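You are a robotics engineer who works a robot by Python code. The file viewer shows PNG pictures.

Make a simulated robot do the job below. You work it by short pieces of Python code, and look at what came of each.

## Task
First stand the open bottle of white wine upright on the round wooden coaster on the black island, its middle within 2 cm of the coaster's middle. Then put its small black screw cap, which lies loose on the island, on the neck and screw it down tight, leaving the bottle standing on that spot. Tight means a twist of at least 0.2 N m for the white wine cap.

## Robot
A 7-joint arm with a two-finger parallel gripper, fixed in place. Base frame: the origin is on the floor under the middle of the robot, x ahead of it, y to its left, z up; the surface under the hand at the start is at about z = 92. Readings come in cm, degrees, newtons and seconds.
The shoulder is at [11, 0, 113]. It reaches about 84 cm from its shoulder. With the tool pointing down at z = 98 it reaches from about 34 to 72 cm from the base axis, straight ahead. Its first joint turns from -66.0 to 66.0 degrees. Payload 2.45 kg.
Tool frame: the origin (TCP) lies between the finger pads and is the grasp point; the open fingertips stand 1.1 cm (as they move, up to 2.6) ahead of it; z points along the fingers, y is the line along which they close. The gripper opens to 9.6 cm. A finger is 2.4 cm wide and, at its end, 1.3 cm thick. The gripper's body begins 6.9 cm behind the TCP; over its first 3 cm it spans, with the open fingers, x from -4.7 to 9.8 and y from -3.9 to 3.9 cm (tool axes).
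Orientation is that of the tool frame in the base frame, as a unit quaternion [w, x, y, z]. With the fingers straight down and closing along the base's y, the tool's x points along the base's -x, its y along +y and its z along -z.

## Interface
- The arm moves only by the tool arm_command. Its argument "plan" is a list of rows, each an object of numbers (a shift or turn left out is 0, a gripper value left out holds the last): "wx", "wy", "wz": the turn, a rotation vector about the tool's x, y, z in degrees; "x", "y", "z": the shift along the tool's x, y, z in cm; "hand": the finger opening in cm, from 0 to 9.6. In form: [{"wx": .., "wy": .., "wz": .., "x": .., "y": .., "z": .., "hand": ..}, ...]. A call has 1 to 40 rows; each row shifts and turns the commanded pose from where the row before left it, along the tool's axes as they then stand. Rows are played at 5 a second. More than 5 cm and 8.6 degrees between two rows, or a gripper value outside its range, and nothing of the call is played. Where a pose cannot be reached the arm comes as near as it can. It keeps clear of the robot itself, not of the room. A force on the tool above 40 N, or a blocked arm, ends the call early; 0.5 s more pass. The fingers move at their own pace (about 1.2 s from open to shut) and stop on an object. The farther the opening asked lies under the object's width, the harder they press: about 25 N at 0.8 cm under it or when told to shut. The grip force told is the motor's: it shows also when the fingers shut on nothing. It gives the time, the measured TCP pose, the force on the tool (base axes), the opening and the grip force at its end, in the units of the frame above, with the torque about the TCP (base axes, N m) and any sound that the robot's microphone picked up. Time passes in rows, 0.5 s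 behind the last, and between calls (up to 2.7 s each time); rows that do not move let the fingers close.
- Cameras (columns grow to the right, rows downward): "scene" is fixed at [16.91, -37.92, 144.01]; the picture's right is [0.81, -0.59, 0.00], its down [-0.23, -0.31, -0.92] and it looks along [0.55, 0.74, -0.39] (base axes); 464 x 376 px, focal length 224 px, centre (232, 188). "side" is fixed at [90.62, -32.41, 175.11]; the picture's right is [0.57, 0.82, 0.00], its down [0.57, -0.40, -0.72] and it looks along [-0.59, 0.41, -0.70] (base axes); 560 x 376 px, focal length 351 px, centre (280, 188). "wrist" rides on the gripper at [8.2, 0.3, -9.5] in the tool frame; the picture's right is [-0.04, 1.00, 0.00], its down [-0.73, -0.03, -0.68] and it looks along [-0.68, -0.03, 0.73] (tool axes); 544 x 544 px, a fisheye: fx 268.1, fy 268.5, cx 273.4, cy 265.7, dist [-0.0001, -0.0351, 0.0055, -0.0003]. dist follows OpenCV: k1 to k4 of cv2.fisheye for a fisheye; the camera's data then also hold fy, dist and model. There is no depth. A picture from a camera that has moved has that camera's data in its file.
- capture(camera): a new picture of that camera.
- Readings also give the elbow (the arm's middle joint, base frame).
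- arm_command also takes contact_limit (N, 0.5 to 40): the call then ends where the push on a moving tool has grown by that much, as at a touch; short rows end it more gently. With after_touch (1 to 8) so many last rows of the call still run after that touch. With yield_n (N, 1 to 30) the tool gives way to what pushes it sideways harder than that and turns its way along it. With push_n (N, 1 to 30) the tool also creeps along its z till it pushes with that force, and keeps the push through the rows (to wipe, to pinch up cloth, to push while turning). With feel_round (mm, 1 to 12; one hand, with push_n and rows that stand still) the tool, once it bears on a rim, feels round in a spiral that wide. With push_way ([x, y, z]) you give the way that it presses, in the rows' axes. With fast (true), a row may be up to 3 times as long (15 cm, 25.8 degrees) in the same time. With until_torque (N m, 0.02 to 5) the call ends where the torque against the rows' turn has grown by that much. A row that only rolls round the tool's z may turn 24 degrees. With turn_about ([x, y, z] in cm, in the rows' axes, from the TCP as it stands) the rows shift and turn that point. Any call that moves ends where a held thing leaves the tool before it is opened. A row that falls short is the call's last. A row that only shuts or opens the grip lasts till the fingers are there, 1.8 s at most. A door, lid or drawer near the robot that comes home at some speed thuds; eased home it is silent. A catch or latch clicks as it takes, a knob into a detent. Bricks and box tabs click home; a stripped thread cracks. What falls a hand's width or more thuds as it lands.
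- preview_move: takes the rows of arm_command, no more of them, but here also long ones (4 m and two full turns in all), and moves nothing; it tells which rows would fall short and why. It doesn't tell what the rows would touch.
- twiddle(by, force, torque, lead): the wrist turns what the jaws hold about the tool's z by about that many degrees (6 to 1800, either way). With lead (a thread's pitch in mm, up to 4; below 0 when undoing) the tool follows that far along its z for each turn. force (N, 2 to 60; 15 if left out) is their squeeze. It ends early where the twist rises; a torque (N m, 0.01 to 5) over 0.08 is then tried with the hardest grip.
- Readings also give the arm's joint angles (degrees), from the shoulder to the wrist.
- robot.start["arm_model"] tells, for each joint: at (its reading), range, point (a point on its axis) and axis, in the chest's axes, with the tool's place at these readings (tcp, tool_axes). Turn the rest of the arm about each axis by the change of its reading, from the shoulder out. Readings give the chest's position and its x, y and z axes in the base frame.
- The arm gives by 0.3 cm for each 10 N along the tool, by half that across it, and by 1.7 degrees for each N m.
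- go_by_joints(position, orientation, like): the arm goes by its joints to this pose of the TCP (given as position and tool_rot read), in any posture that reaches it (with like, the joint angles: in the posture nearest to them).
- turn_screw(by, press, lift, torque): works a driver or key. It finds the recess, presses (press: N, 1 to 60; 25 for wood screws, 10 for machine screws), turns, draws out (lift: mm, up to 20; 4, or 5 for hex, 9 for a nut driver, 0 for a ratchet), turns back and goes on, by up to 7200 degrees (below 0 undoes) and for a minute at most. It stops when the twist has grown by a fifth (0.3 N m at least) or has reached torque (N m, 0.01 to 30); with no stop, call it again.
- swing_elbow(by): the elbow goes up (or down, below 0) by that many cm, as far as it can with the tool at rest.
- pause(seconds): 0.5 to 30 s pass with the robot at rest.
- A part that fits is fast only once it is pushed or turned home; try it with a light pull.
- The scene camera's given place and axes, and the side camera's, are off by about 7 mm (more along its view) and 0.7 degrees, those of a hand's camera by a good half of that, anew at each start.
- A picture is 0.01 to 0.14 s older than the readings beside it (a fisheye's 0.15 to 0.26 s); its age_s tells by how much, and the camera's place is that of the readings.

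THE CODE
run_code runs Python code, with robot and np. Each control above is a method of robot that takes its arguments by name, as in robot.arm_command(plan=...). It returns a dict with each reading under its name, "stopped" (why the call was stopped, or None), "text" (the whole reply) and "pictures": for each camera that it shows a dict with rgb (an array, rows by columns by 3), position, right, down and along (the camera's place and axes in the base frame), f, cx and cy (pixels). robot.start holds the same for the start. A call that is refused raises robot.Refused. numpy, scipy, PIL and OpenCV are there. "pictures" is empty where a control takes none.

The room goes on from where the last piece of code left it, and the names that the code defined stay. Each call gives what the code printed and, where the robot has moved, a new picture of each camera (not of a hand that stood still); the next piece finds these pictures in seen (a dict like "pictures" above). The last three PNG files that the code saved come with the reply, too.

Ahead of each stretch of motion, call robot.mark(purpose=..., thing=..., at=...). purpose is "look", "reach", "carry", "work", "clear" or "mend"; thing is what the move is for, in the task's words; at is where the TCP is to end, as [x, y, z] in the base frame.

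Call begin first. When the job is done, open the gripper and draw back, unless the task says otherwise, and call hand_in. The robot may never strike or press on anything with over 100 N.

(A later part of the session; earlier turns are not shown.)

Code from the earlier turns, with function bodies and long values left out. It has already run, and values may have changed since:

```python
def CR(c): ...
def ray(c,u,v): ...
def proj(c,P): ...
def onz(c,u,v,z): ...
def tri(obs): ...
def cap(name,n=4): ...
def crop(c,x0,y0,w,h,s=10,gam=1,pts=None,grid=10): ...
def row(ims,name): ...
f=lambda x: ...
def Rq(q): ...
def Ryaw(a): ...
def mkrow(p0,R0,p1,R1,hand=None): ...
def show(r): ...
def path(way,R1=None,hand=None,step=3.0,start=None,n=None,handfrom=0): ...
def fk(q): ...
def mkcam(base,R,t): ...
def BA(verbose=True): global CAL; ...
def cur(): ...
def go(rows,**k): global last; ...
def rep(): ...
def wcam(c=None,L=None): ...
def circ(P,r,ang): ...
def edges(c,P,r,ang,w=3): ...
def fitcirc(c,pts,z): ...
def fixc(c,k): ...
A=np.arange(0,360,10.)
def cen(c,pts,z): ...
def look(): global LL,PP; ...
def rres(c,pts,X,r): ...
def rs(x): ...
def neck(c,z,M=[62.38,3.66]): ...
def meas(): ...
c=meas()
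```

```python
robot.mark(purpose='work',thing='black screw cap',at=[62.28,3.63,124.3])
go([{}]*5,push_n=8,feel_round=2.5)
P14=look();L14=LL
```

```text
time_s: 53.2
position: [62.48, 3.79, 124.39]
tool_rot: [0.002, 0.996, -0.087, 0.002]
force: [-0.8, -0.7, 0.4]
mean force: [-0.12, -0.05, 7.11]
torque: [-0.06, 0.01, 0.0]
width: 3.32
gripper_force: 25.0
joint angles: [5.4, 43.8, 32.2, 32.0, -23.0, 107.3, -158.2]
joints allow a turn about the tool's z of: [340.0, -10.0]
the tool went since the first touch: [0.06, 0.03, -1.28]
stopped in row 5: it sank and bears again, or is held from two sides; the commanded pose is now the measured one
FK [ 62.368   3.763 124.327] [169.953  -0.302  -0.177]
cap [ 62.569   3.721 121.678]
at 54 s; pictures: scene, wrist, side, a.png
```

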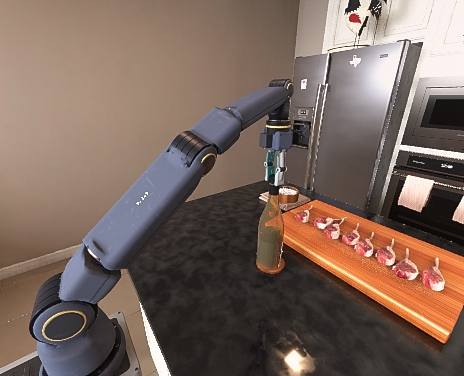

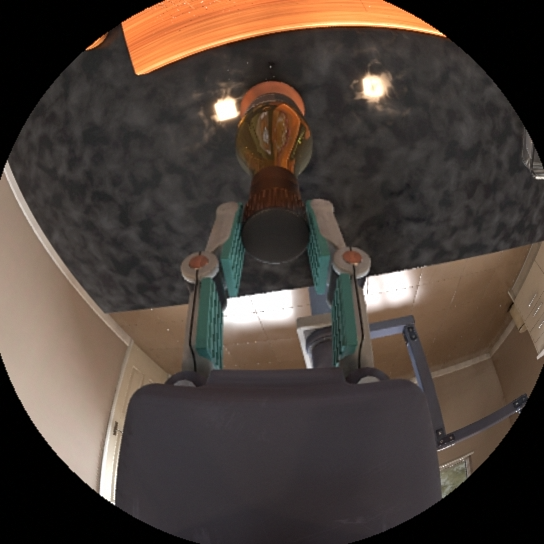

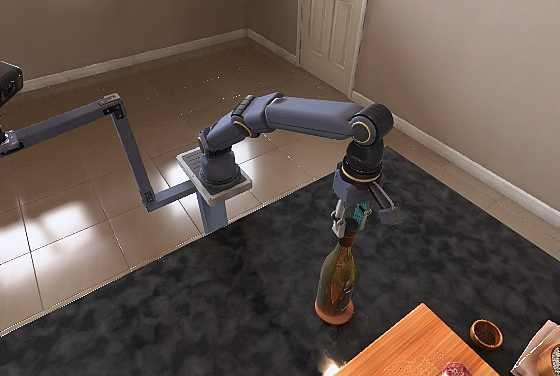

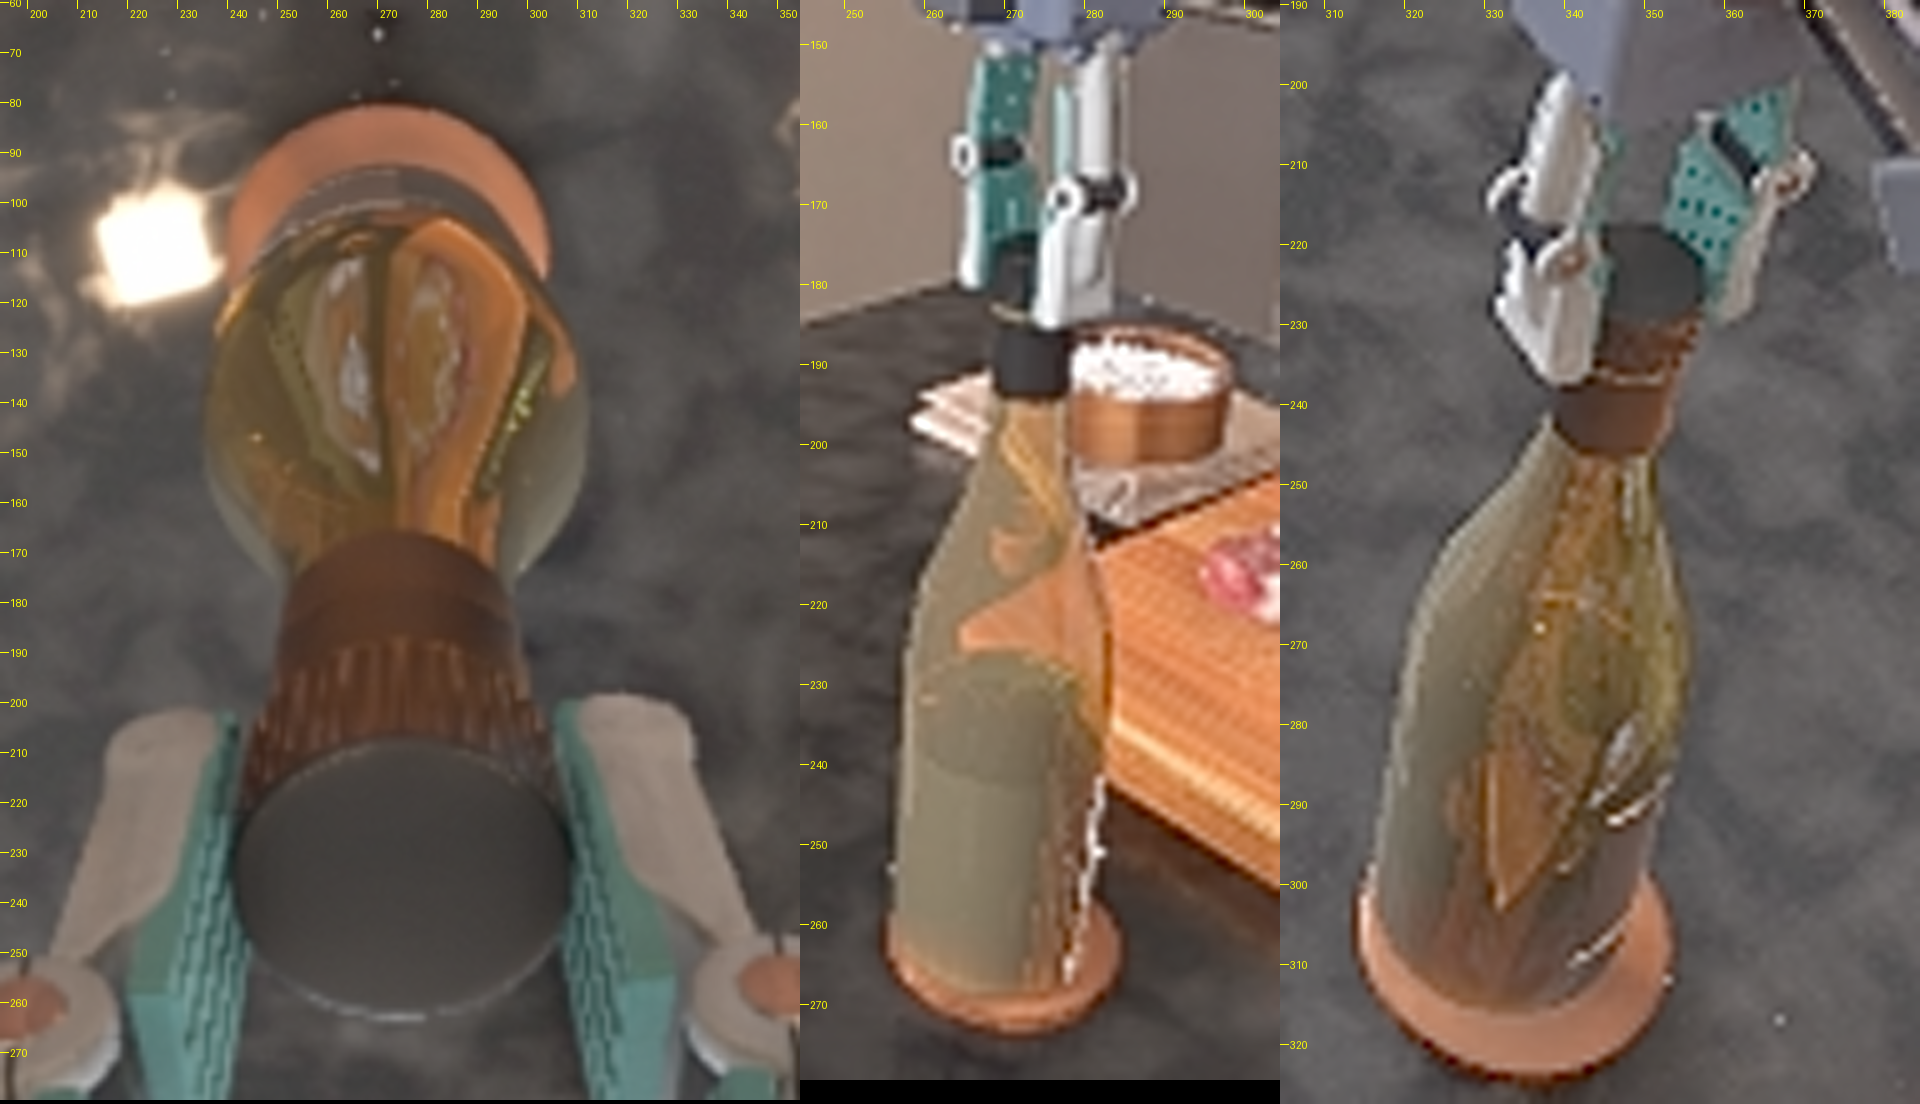

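```python
robot.mark(purpose='work',thing='black screw cap',at=[62.3,3.6,124.0])
rows=[{'x':-.08,'y':.12},{'wz':4}]+[{'wz':8.5}]*38
print(robot.preview_move(plan=rows)['text'])
go(rows,push_n=10,until_torque=0.15,turn_about=[0.19,0,0])
P15=look();L15=LL
```

```text
every row is in reach
time_s: 61.7
position: [62.44, 3.49, 124.11]
tool_rot: [0.003, 0.673, 0.74, 0.001]
force: [0.7, 1.0, 2.0]
torque: [-0.01, 0.04, -0.07]
width: 3.32
gripper_force: 24.7
joint angles: [-6.1, 41.4, -6.7, 33.7, 4.5, 104.7, 86.7]
joints allow a turn about the tool's z of: [90.0, -270.0]
stopped in row 33: the torque grew by the amount asked; the commanded pose is now the measured one
FK [ 62.404   3.482 124.02 ] [-84.471  -0.349  -0.072]
cap [ 62.402   3.668 121.37 ]
at 63 s; pictures: scene, wrist, side, a.png
```

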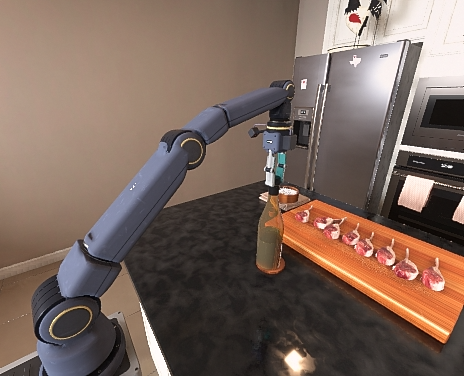

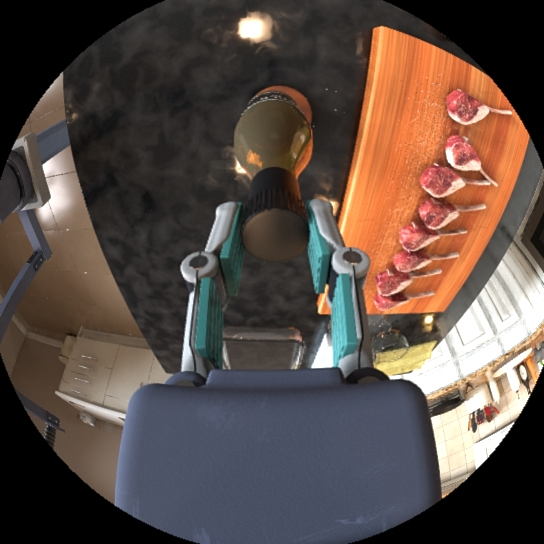

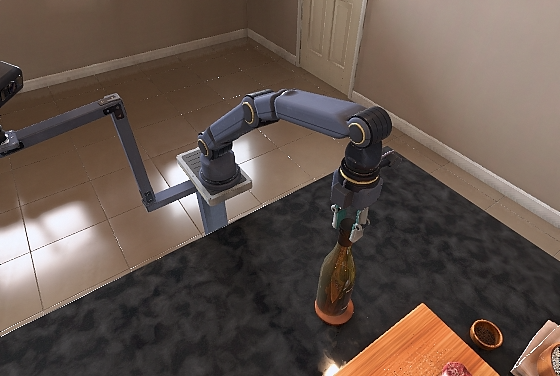

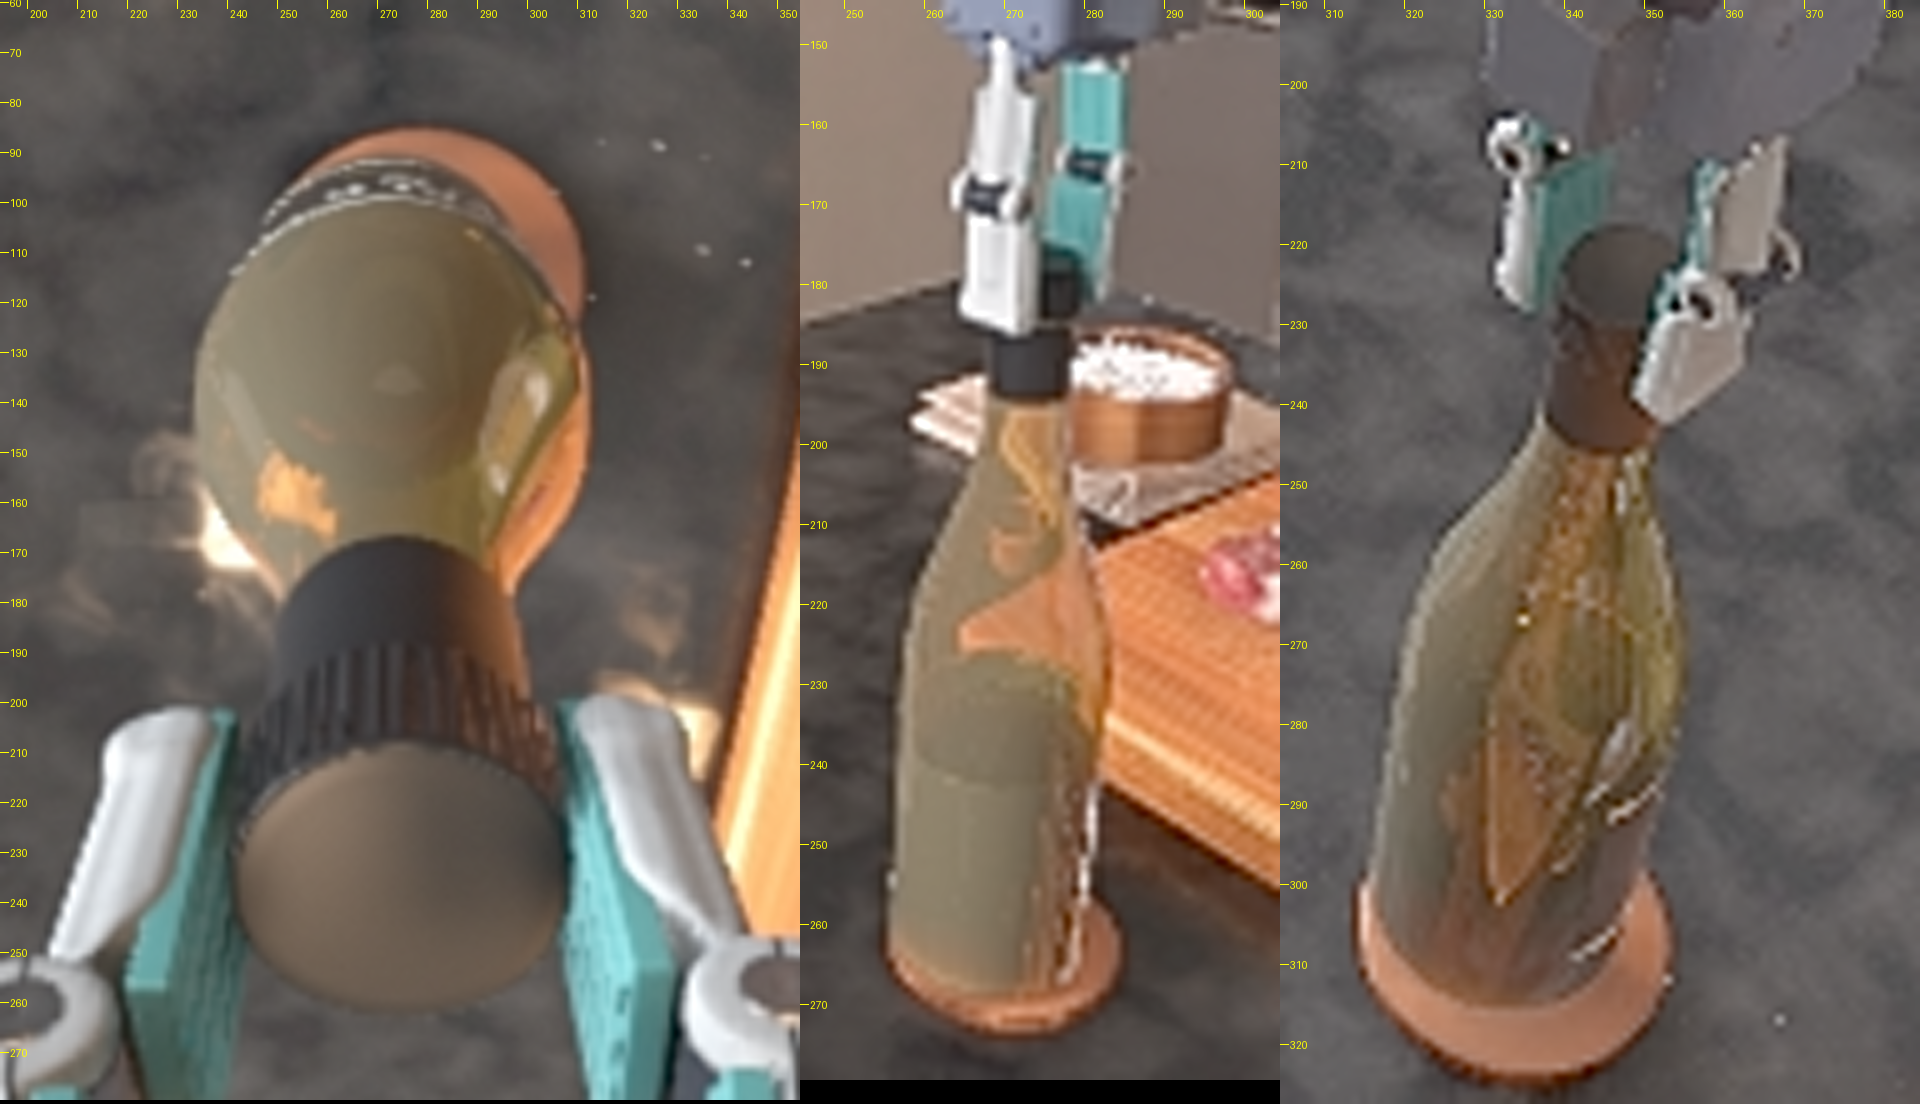

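```python
robot.mark(purpose='work',thing='black screw cap',at=[62.4,3.5,124.0])
rows=[{}]*3+[{'wz':1.5}]*16
go(rows,push_n=22,until_torque=0.4,turn_about=[0.19,0,0])
P16=look();L16=LL
```

```text
time_s: 69.2
position: [62.37, 3.38, 124.01]
tool_rot: [0.007, 0.787, 0.617, 0.007]
force: [-0.8, -0.2, 1.8]
torque: [-0.03, 0.04, -0.03]
width: 3.32
gripper_force: 25.2
joint angles: [-7.4, 40.0, -10.0, 36.6, 6.4, 102.7, 105.1]
joints allow a turn about the tool's z of: [70.0, -290.0]
stopped in row 18: the torque grew by the amount asked; the commanded pose is now the measured one
FK [ 62.313   3.363 123.953] [-103.872   -1.045   -0.176]
cap [ 62.407   3.539 121.304]
at 70 s; pictures: scene, wrist, side, a.png
```

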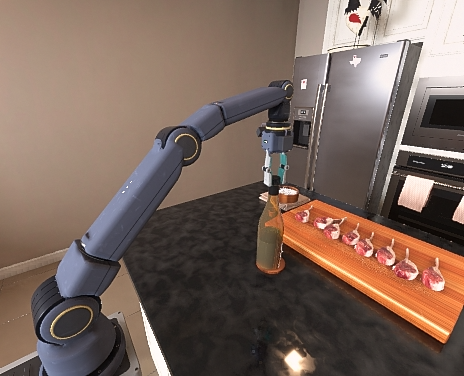

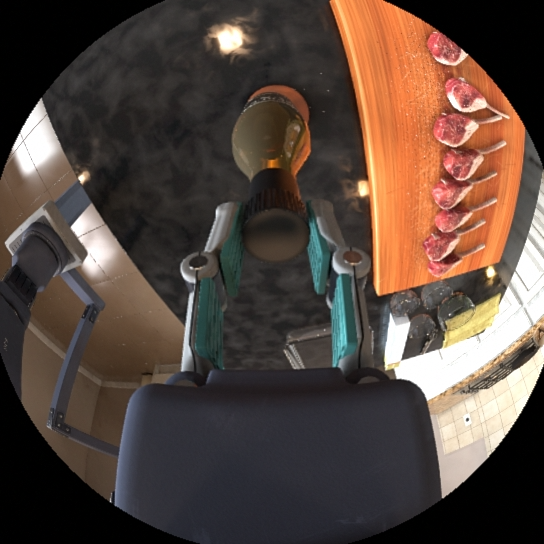

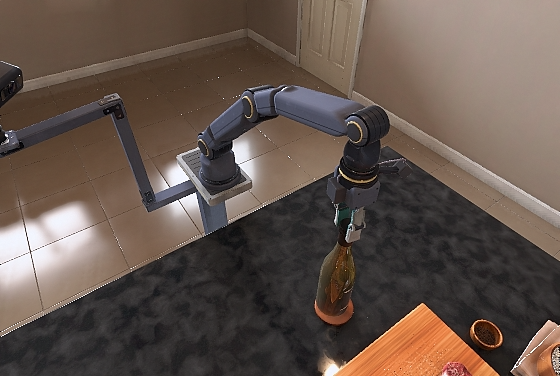

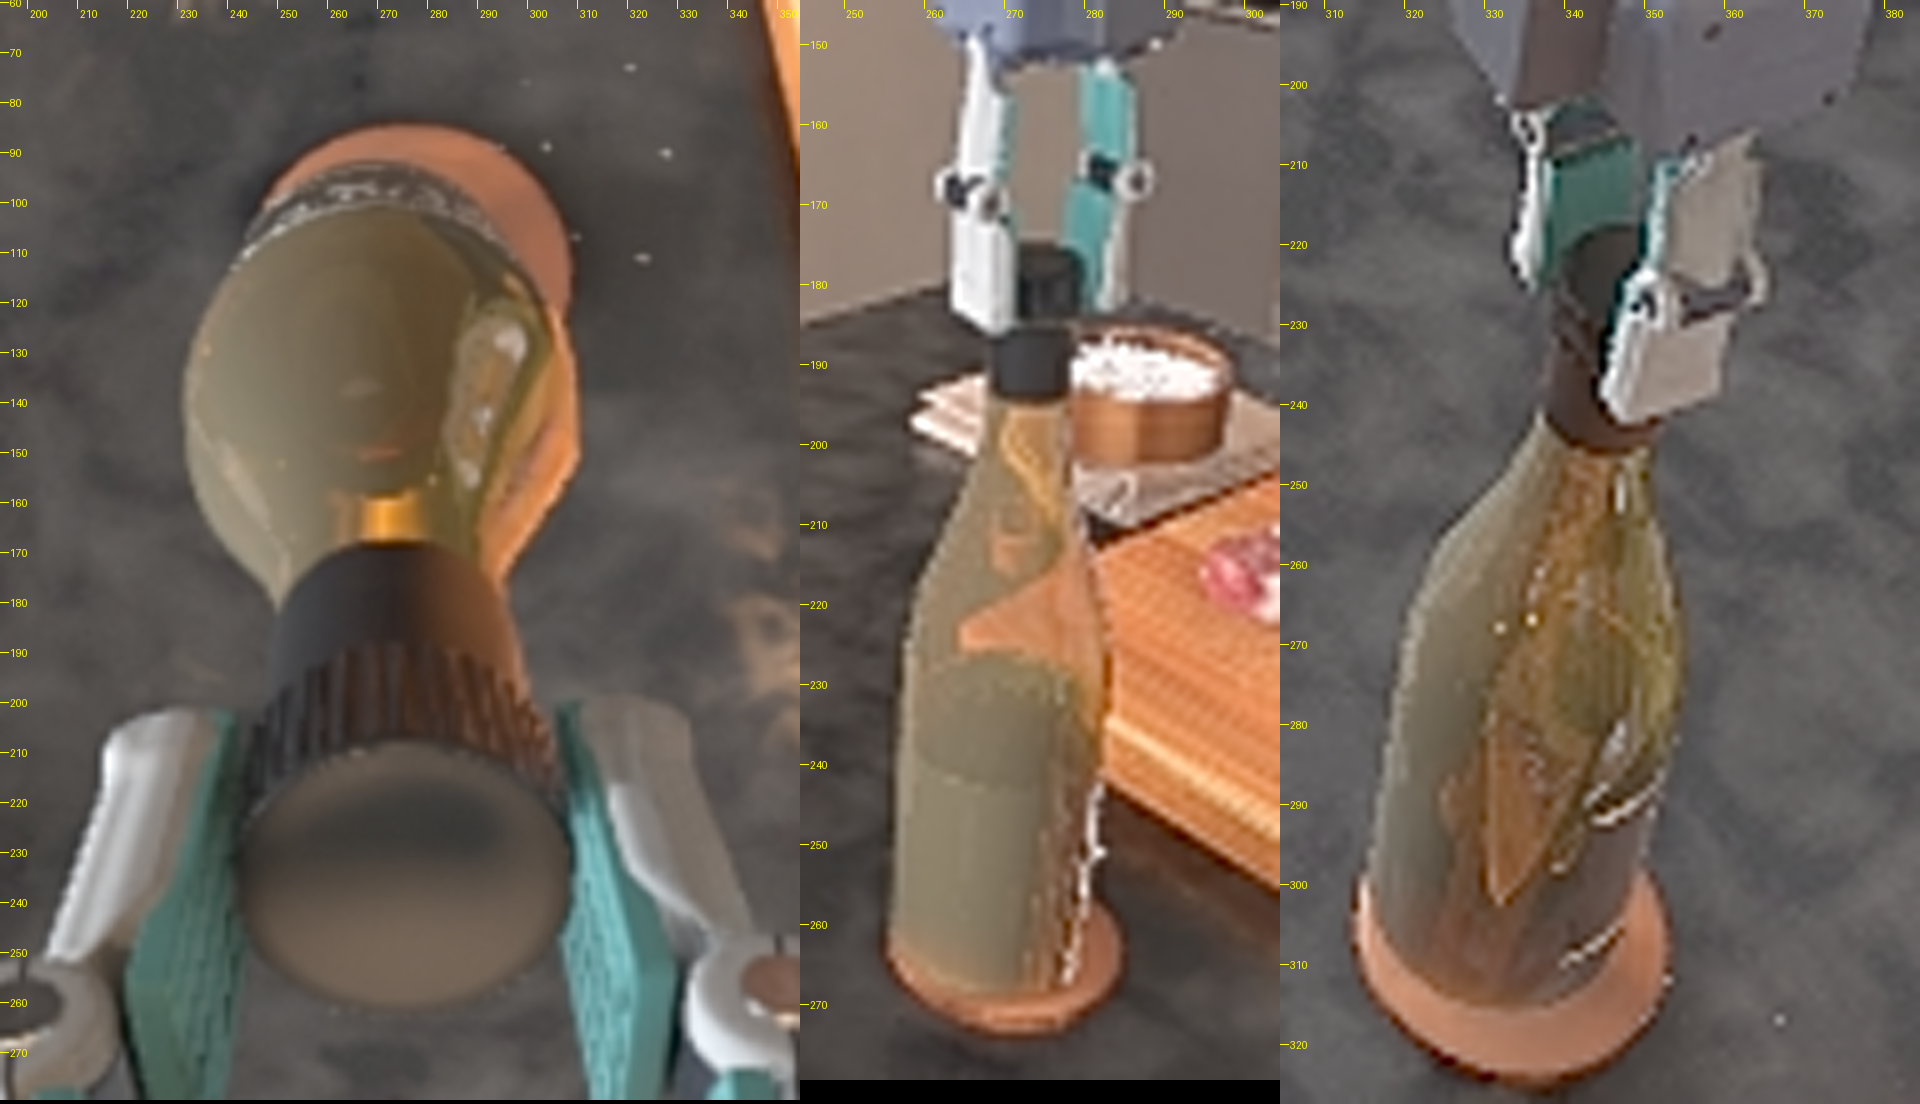

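```python
robot.mark(purpose='work',thing='black screw cap',at=[62.31,3.36,124.2])
go([{'z':-.15},{'z':-.12},{},{},{}])
P17=look()
```

```text
time_s: 71.6
position: [62.4, 3.39, 124.03]
tool_rot: [0.007, 0.786, 0.618, 0.007]
force: [0.3, -0.4, -5.1]
mean force: [0.13, 0.31, -5.55]
torque: [-0.03, 0.01, -0.02]
width: 3.32
gripper_force: 24.5
joint angles: [-7.4, 40.2, -10.0, 36.2, 6.4, 102.9, 104.9]
joints allow a turn about the tool's z of: [70.0, -290.0]
FK [ 62.358   3.388 123.971] [-103.628   -1.044   -0.207]
cap [ 62.451   3.563 121.321]
at 73 s; pictures: scene, wrist, side, a.png
```

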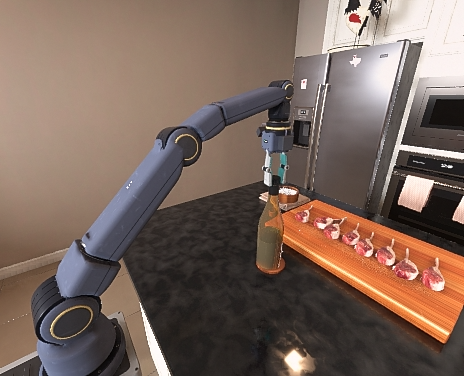

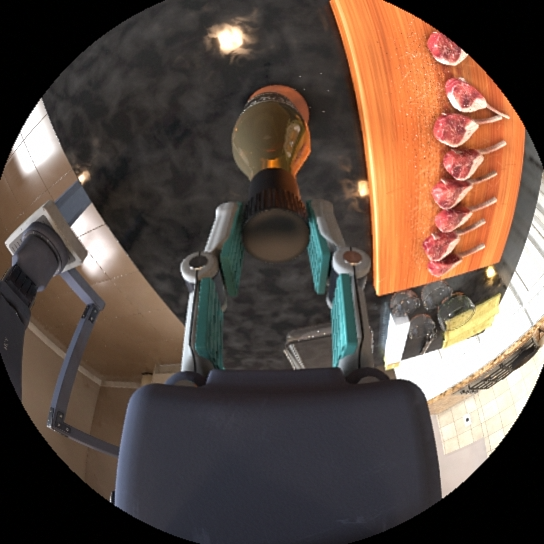

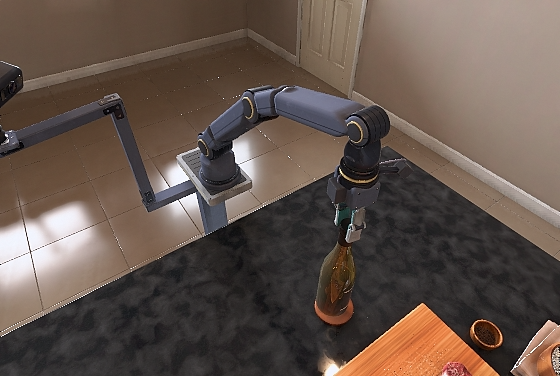

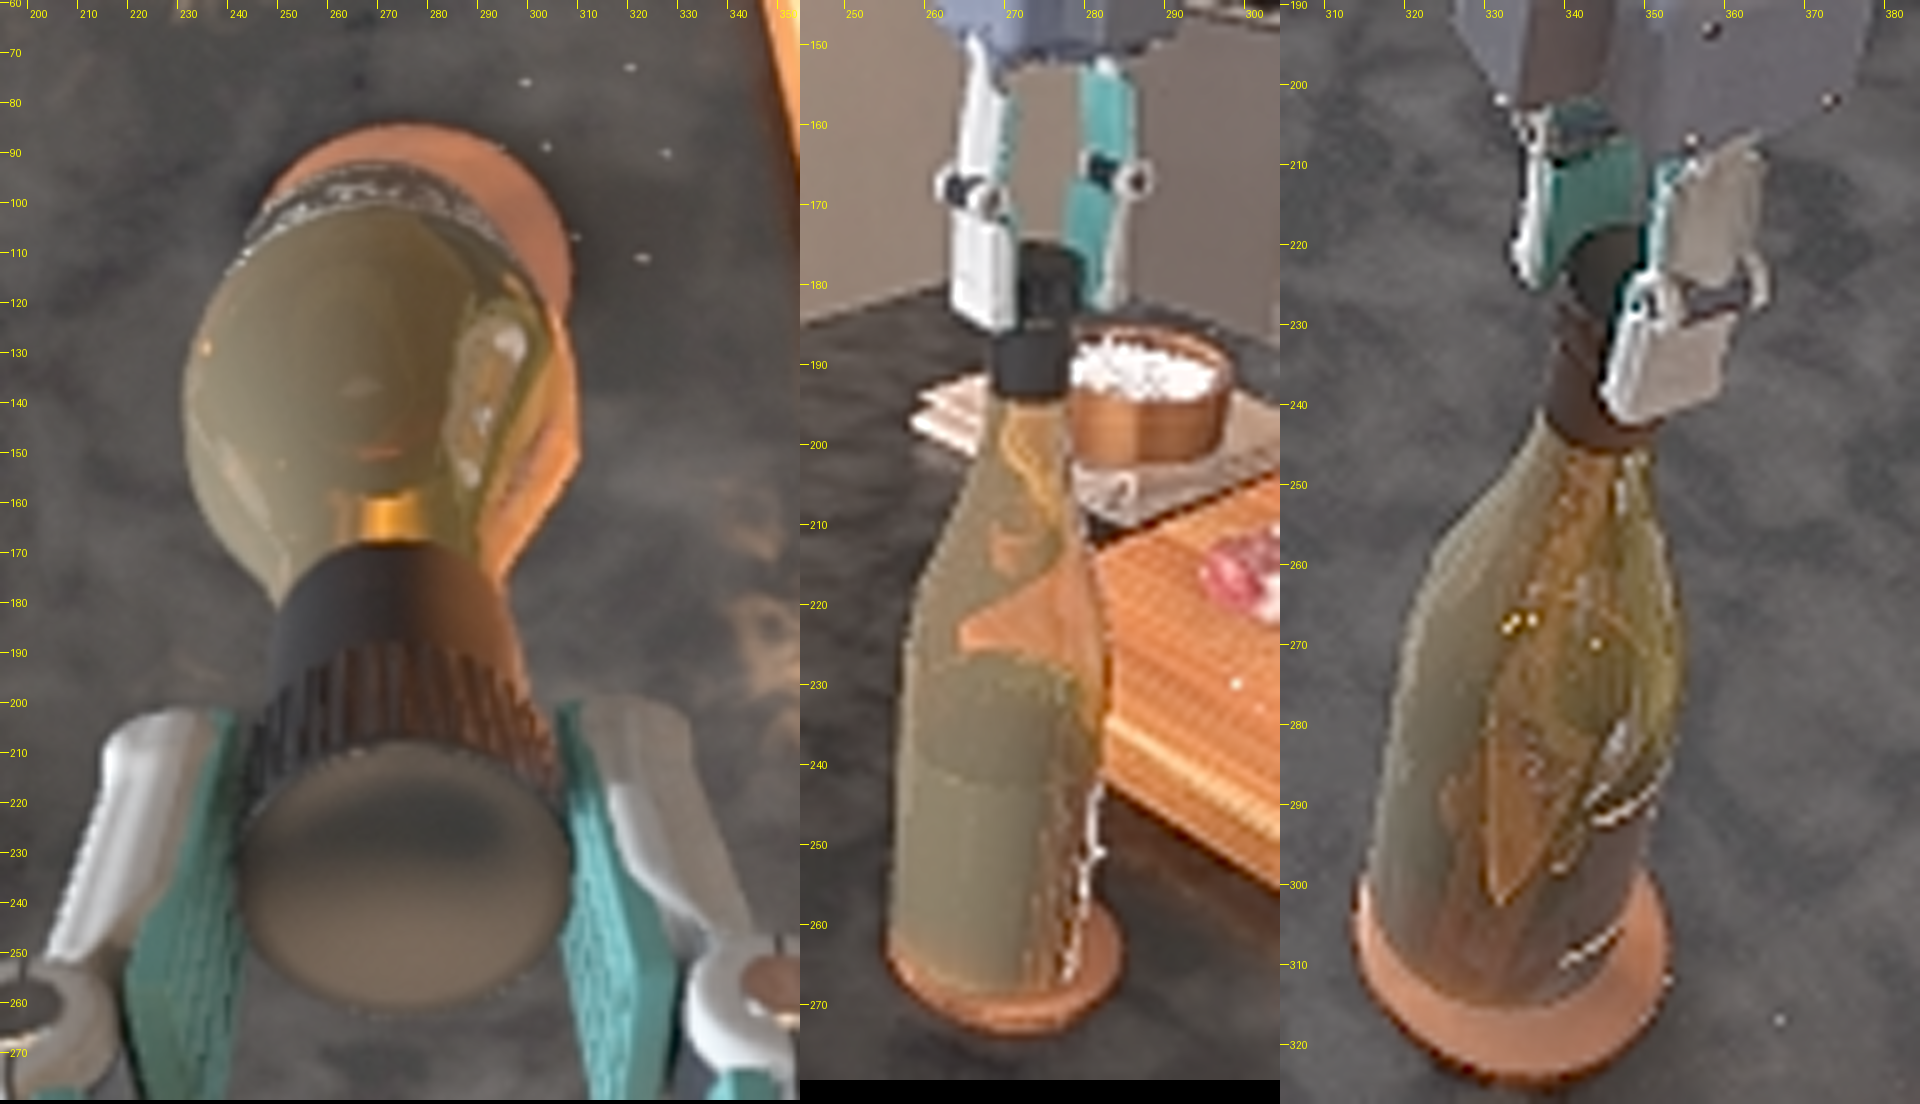

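```python
robot.mark(purpose='clear',thing='black screw cap',at=[50,2,132])
rows=[{'hand':9.6}]+path([(61.3,3.35,126.2),(58.5,3.1,128.6),(50,2,132)],None,step=3)
pv=robot.preview_move(plan=rows)['text'];print(pv)
if pv.startswith('every'):
    go(rows)
    PF={k:cap(k,5) for k in ['scene','side','wrist']}
    cs=fixc(PF['scene'],'scene');cd=fixc(PF['side'],'side');cw=wcam(PF['wrist'])
    X=np.vstack([circ([62.42,3.6,92.85],3.7,A),circ([63.36,3.73,92.5],4.9,A),circ([62.42,3.6,123.25],1.65,A)])
    row([crop(cs,245,160,60,125,9,.7,proj(cs,X)),crop(cd,305,205,70,125,9,.6,proj(cd,X))],'a.png')
    q=proj(cw,X);x0,y0=(q.min(0)-12).astype(int);x1,y1=(q.max(0)+12).astype(int)
    crop(cw,x0,y0,x1-x0,y1-y0,7,.7,q).save('b.png')
```

```text
every row is in reach
time_s: 76.9
position: [49.81, 1.82, 132.46]
tool_rot: [0.007, 0.786, 0.618, 0.007]
force: [0.7, -0.5, 0.9]
torque: [0.01, 0.04, 0.0]
width: 9.61
gripper_force: 0.0
joint angles: [-10.8, 14.2, -11.2, 60.7, 2.6, 104.1, 104.3]
joints allow a turn about the tool's z of: [70.0, -280.0]
FK [ 49.885   1.854 132.403] [-103.684   -1.244   -0.215]
at 77 s; pictures: scene, wrist, side, a.png, b.png
```

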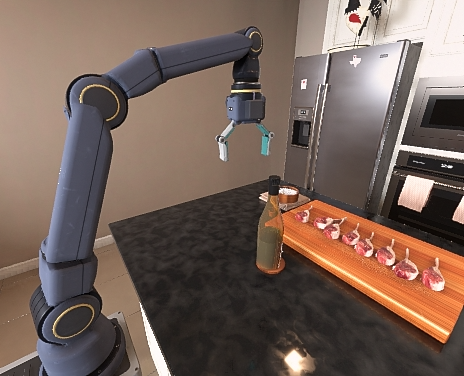

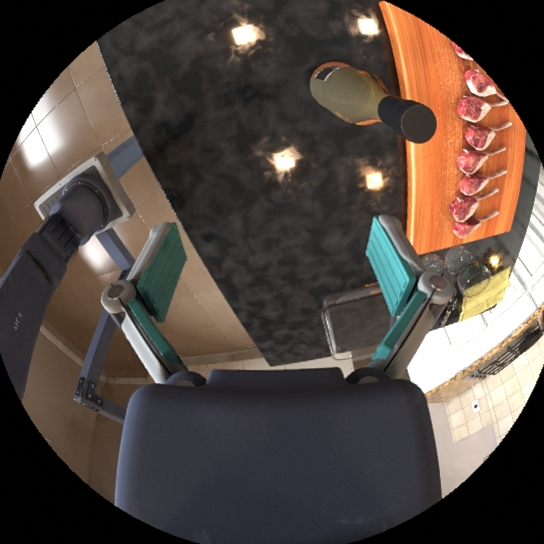

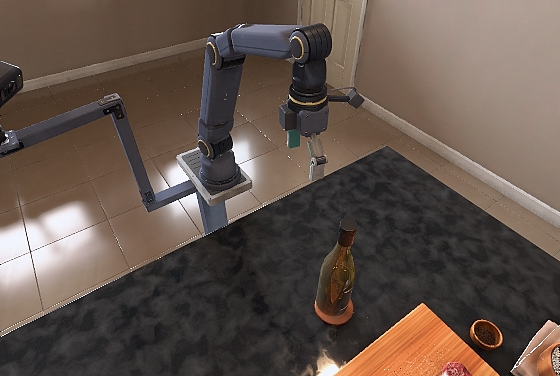

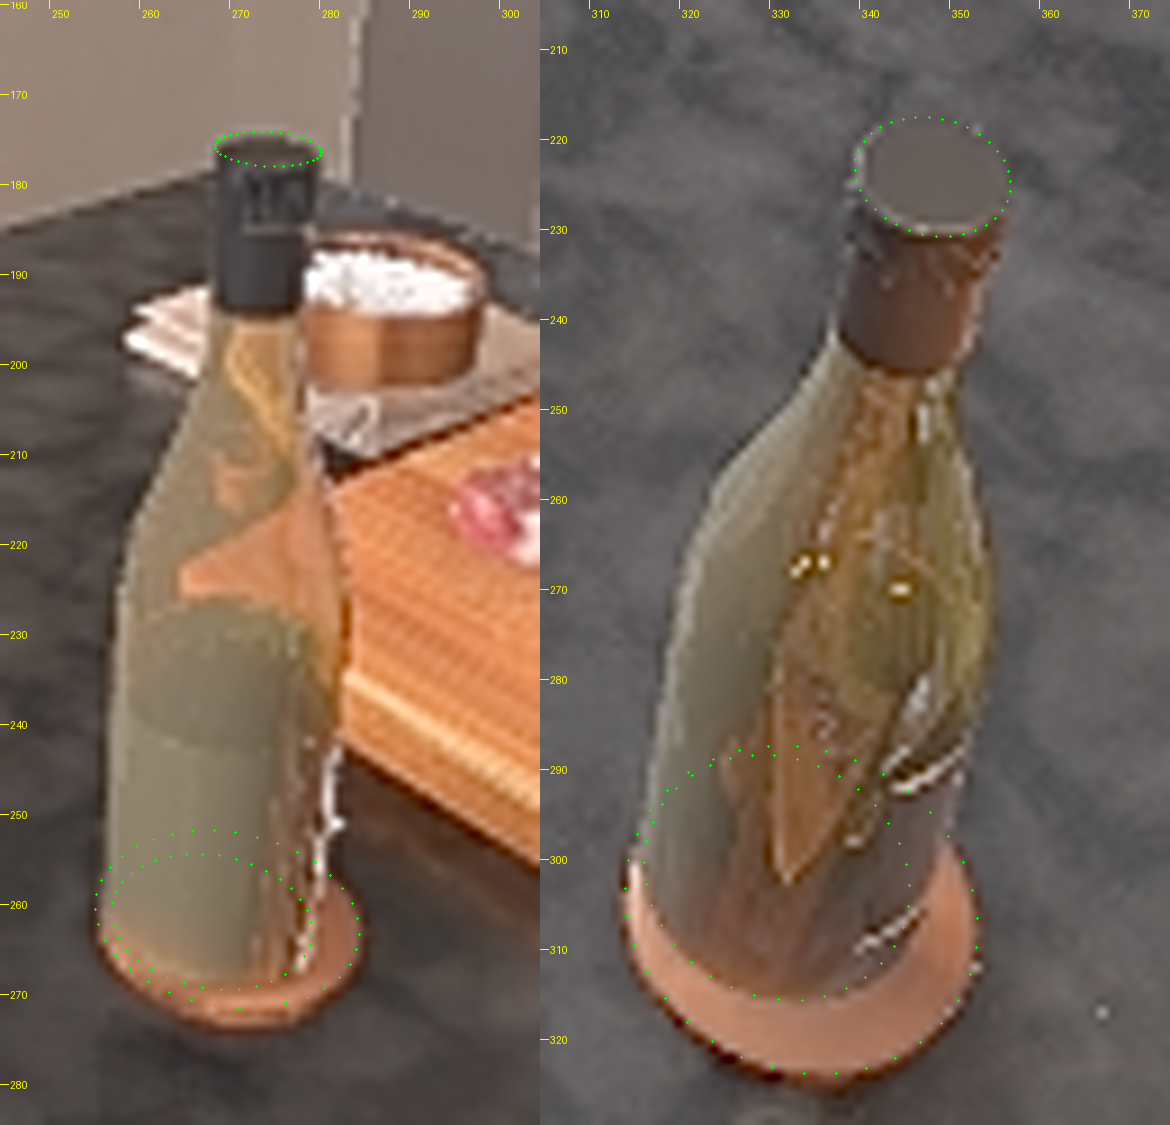

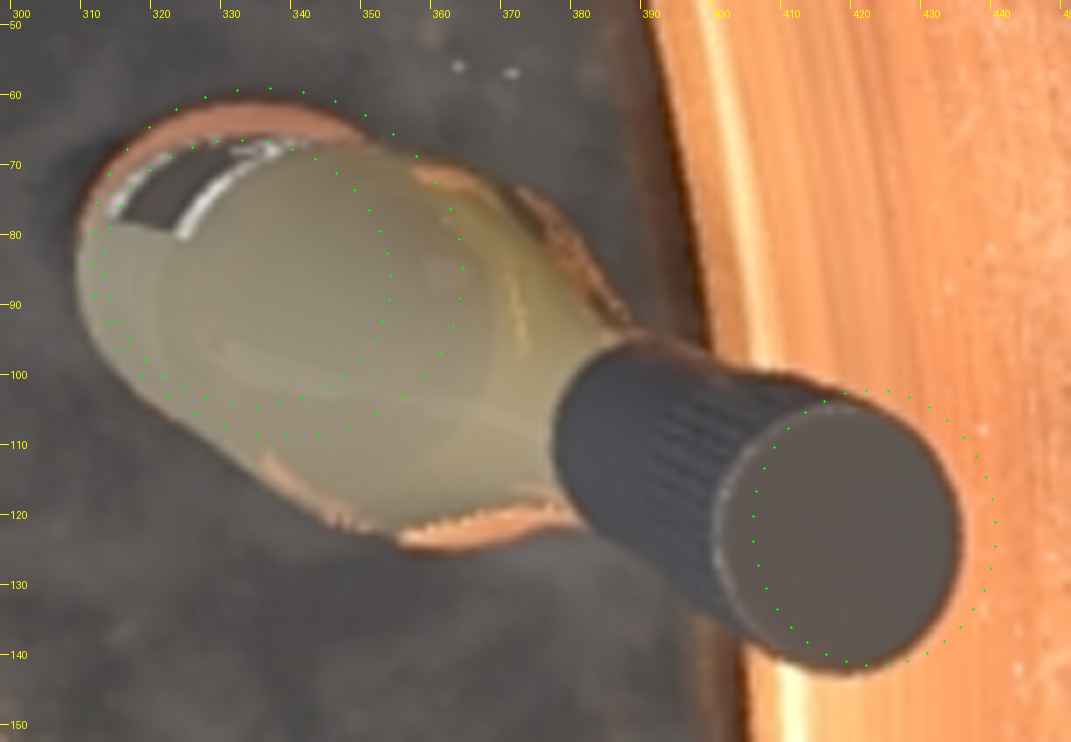

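Request:
hand_in()

```text
Handed in.
```

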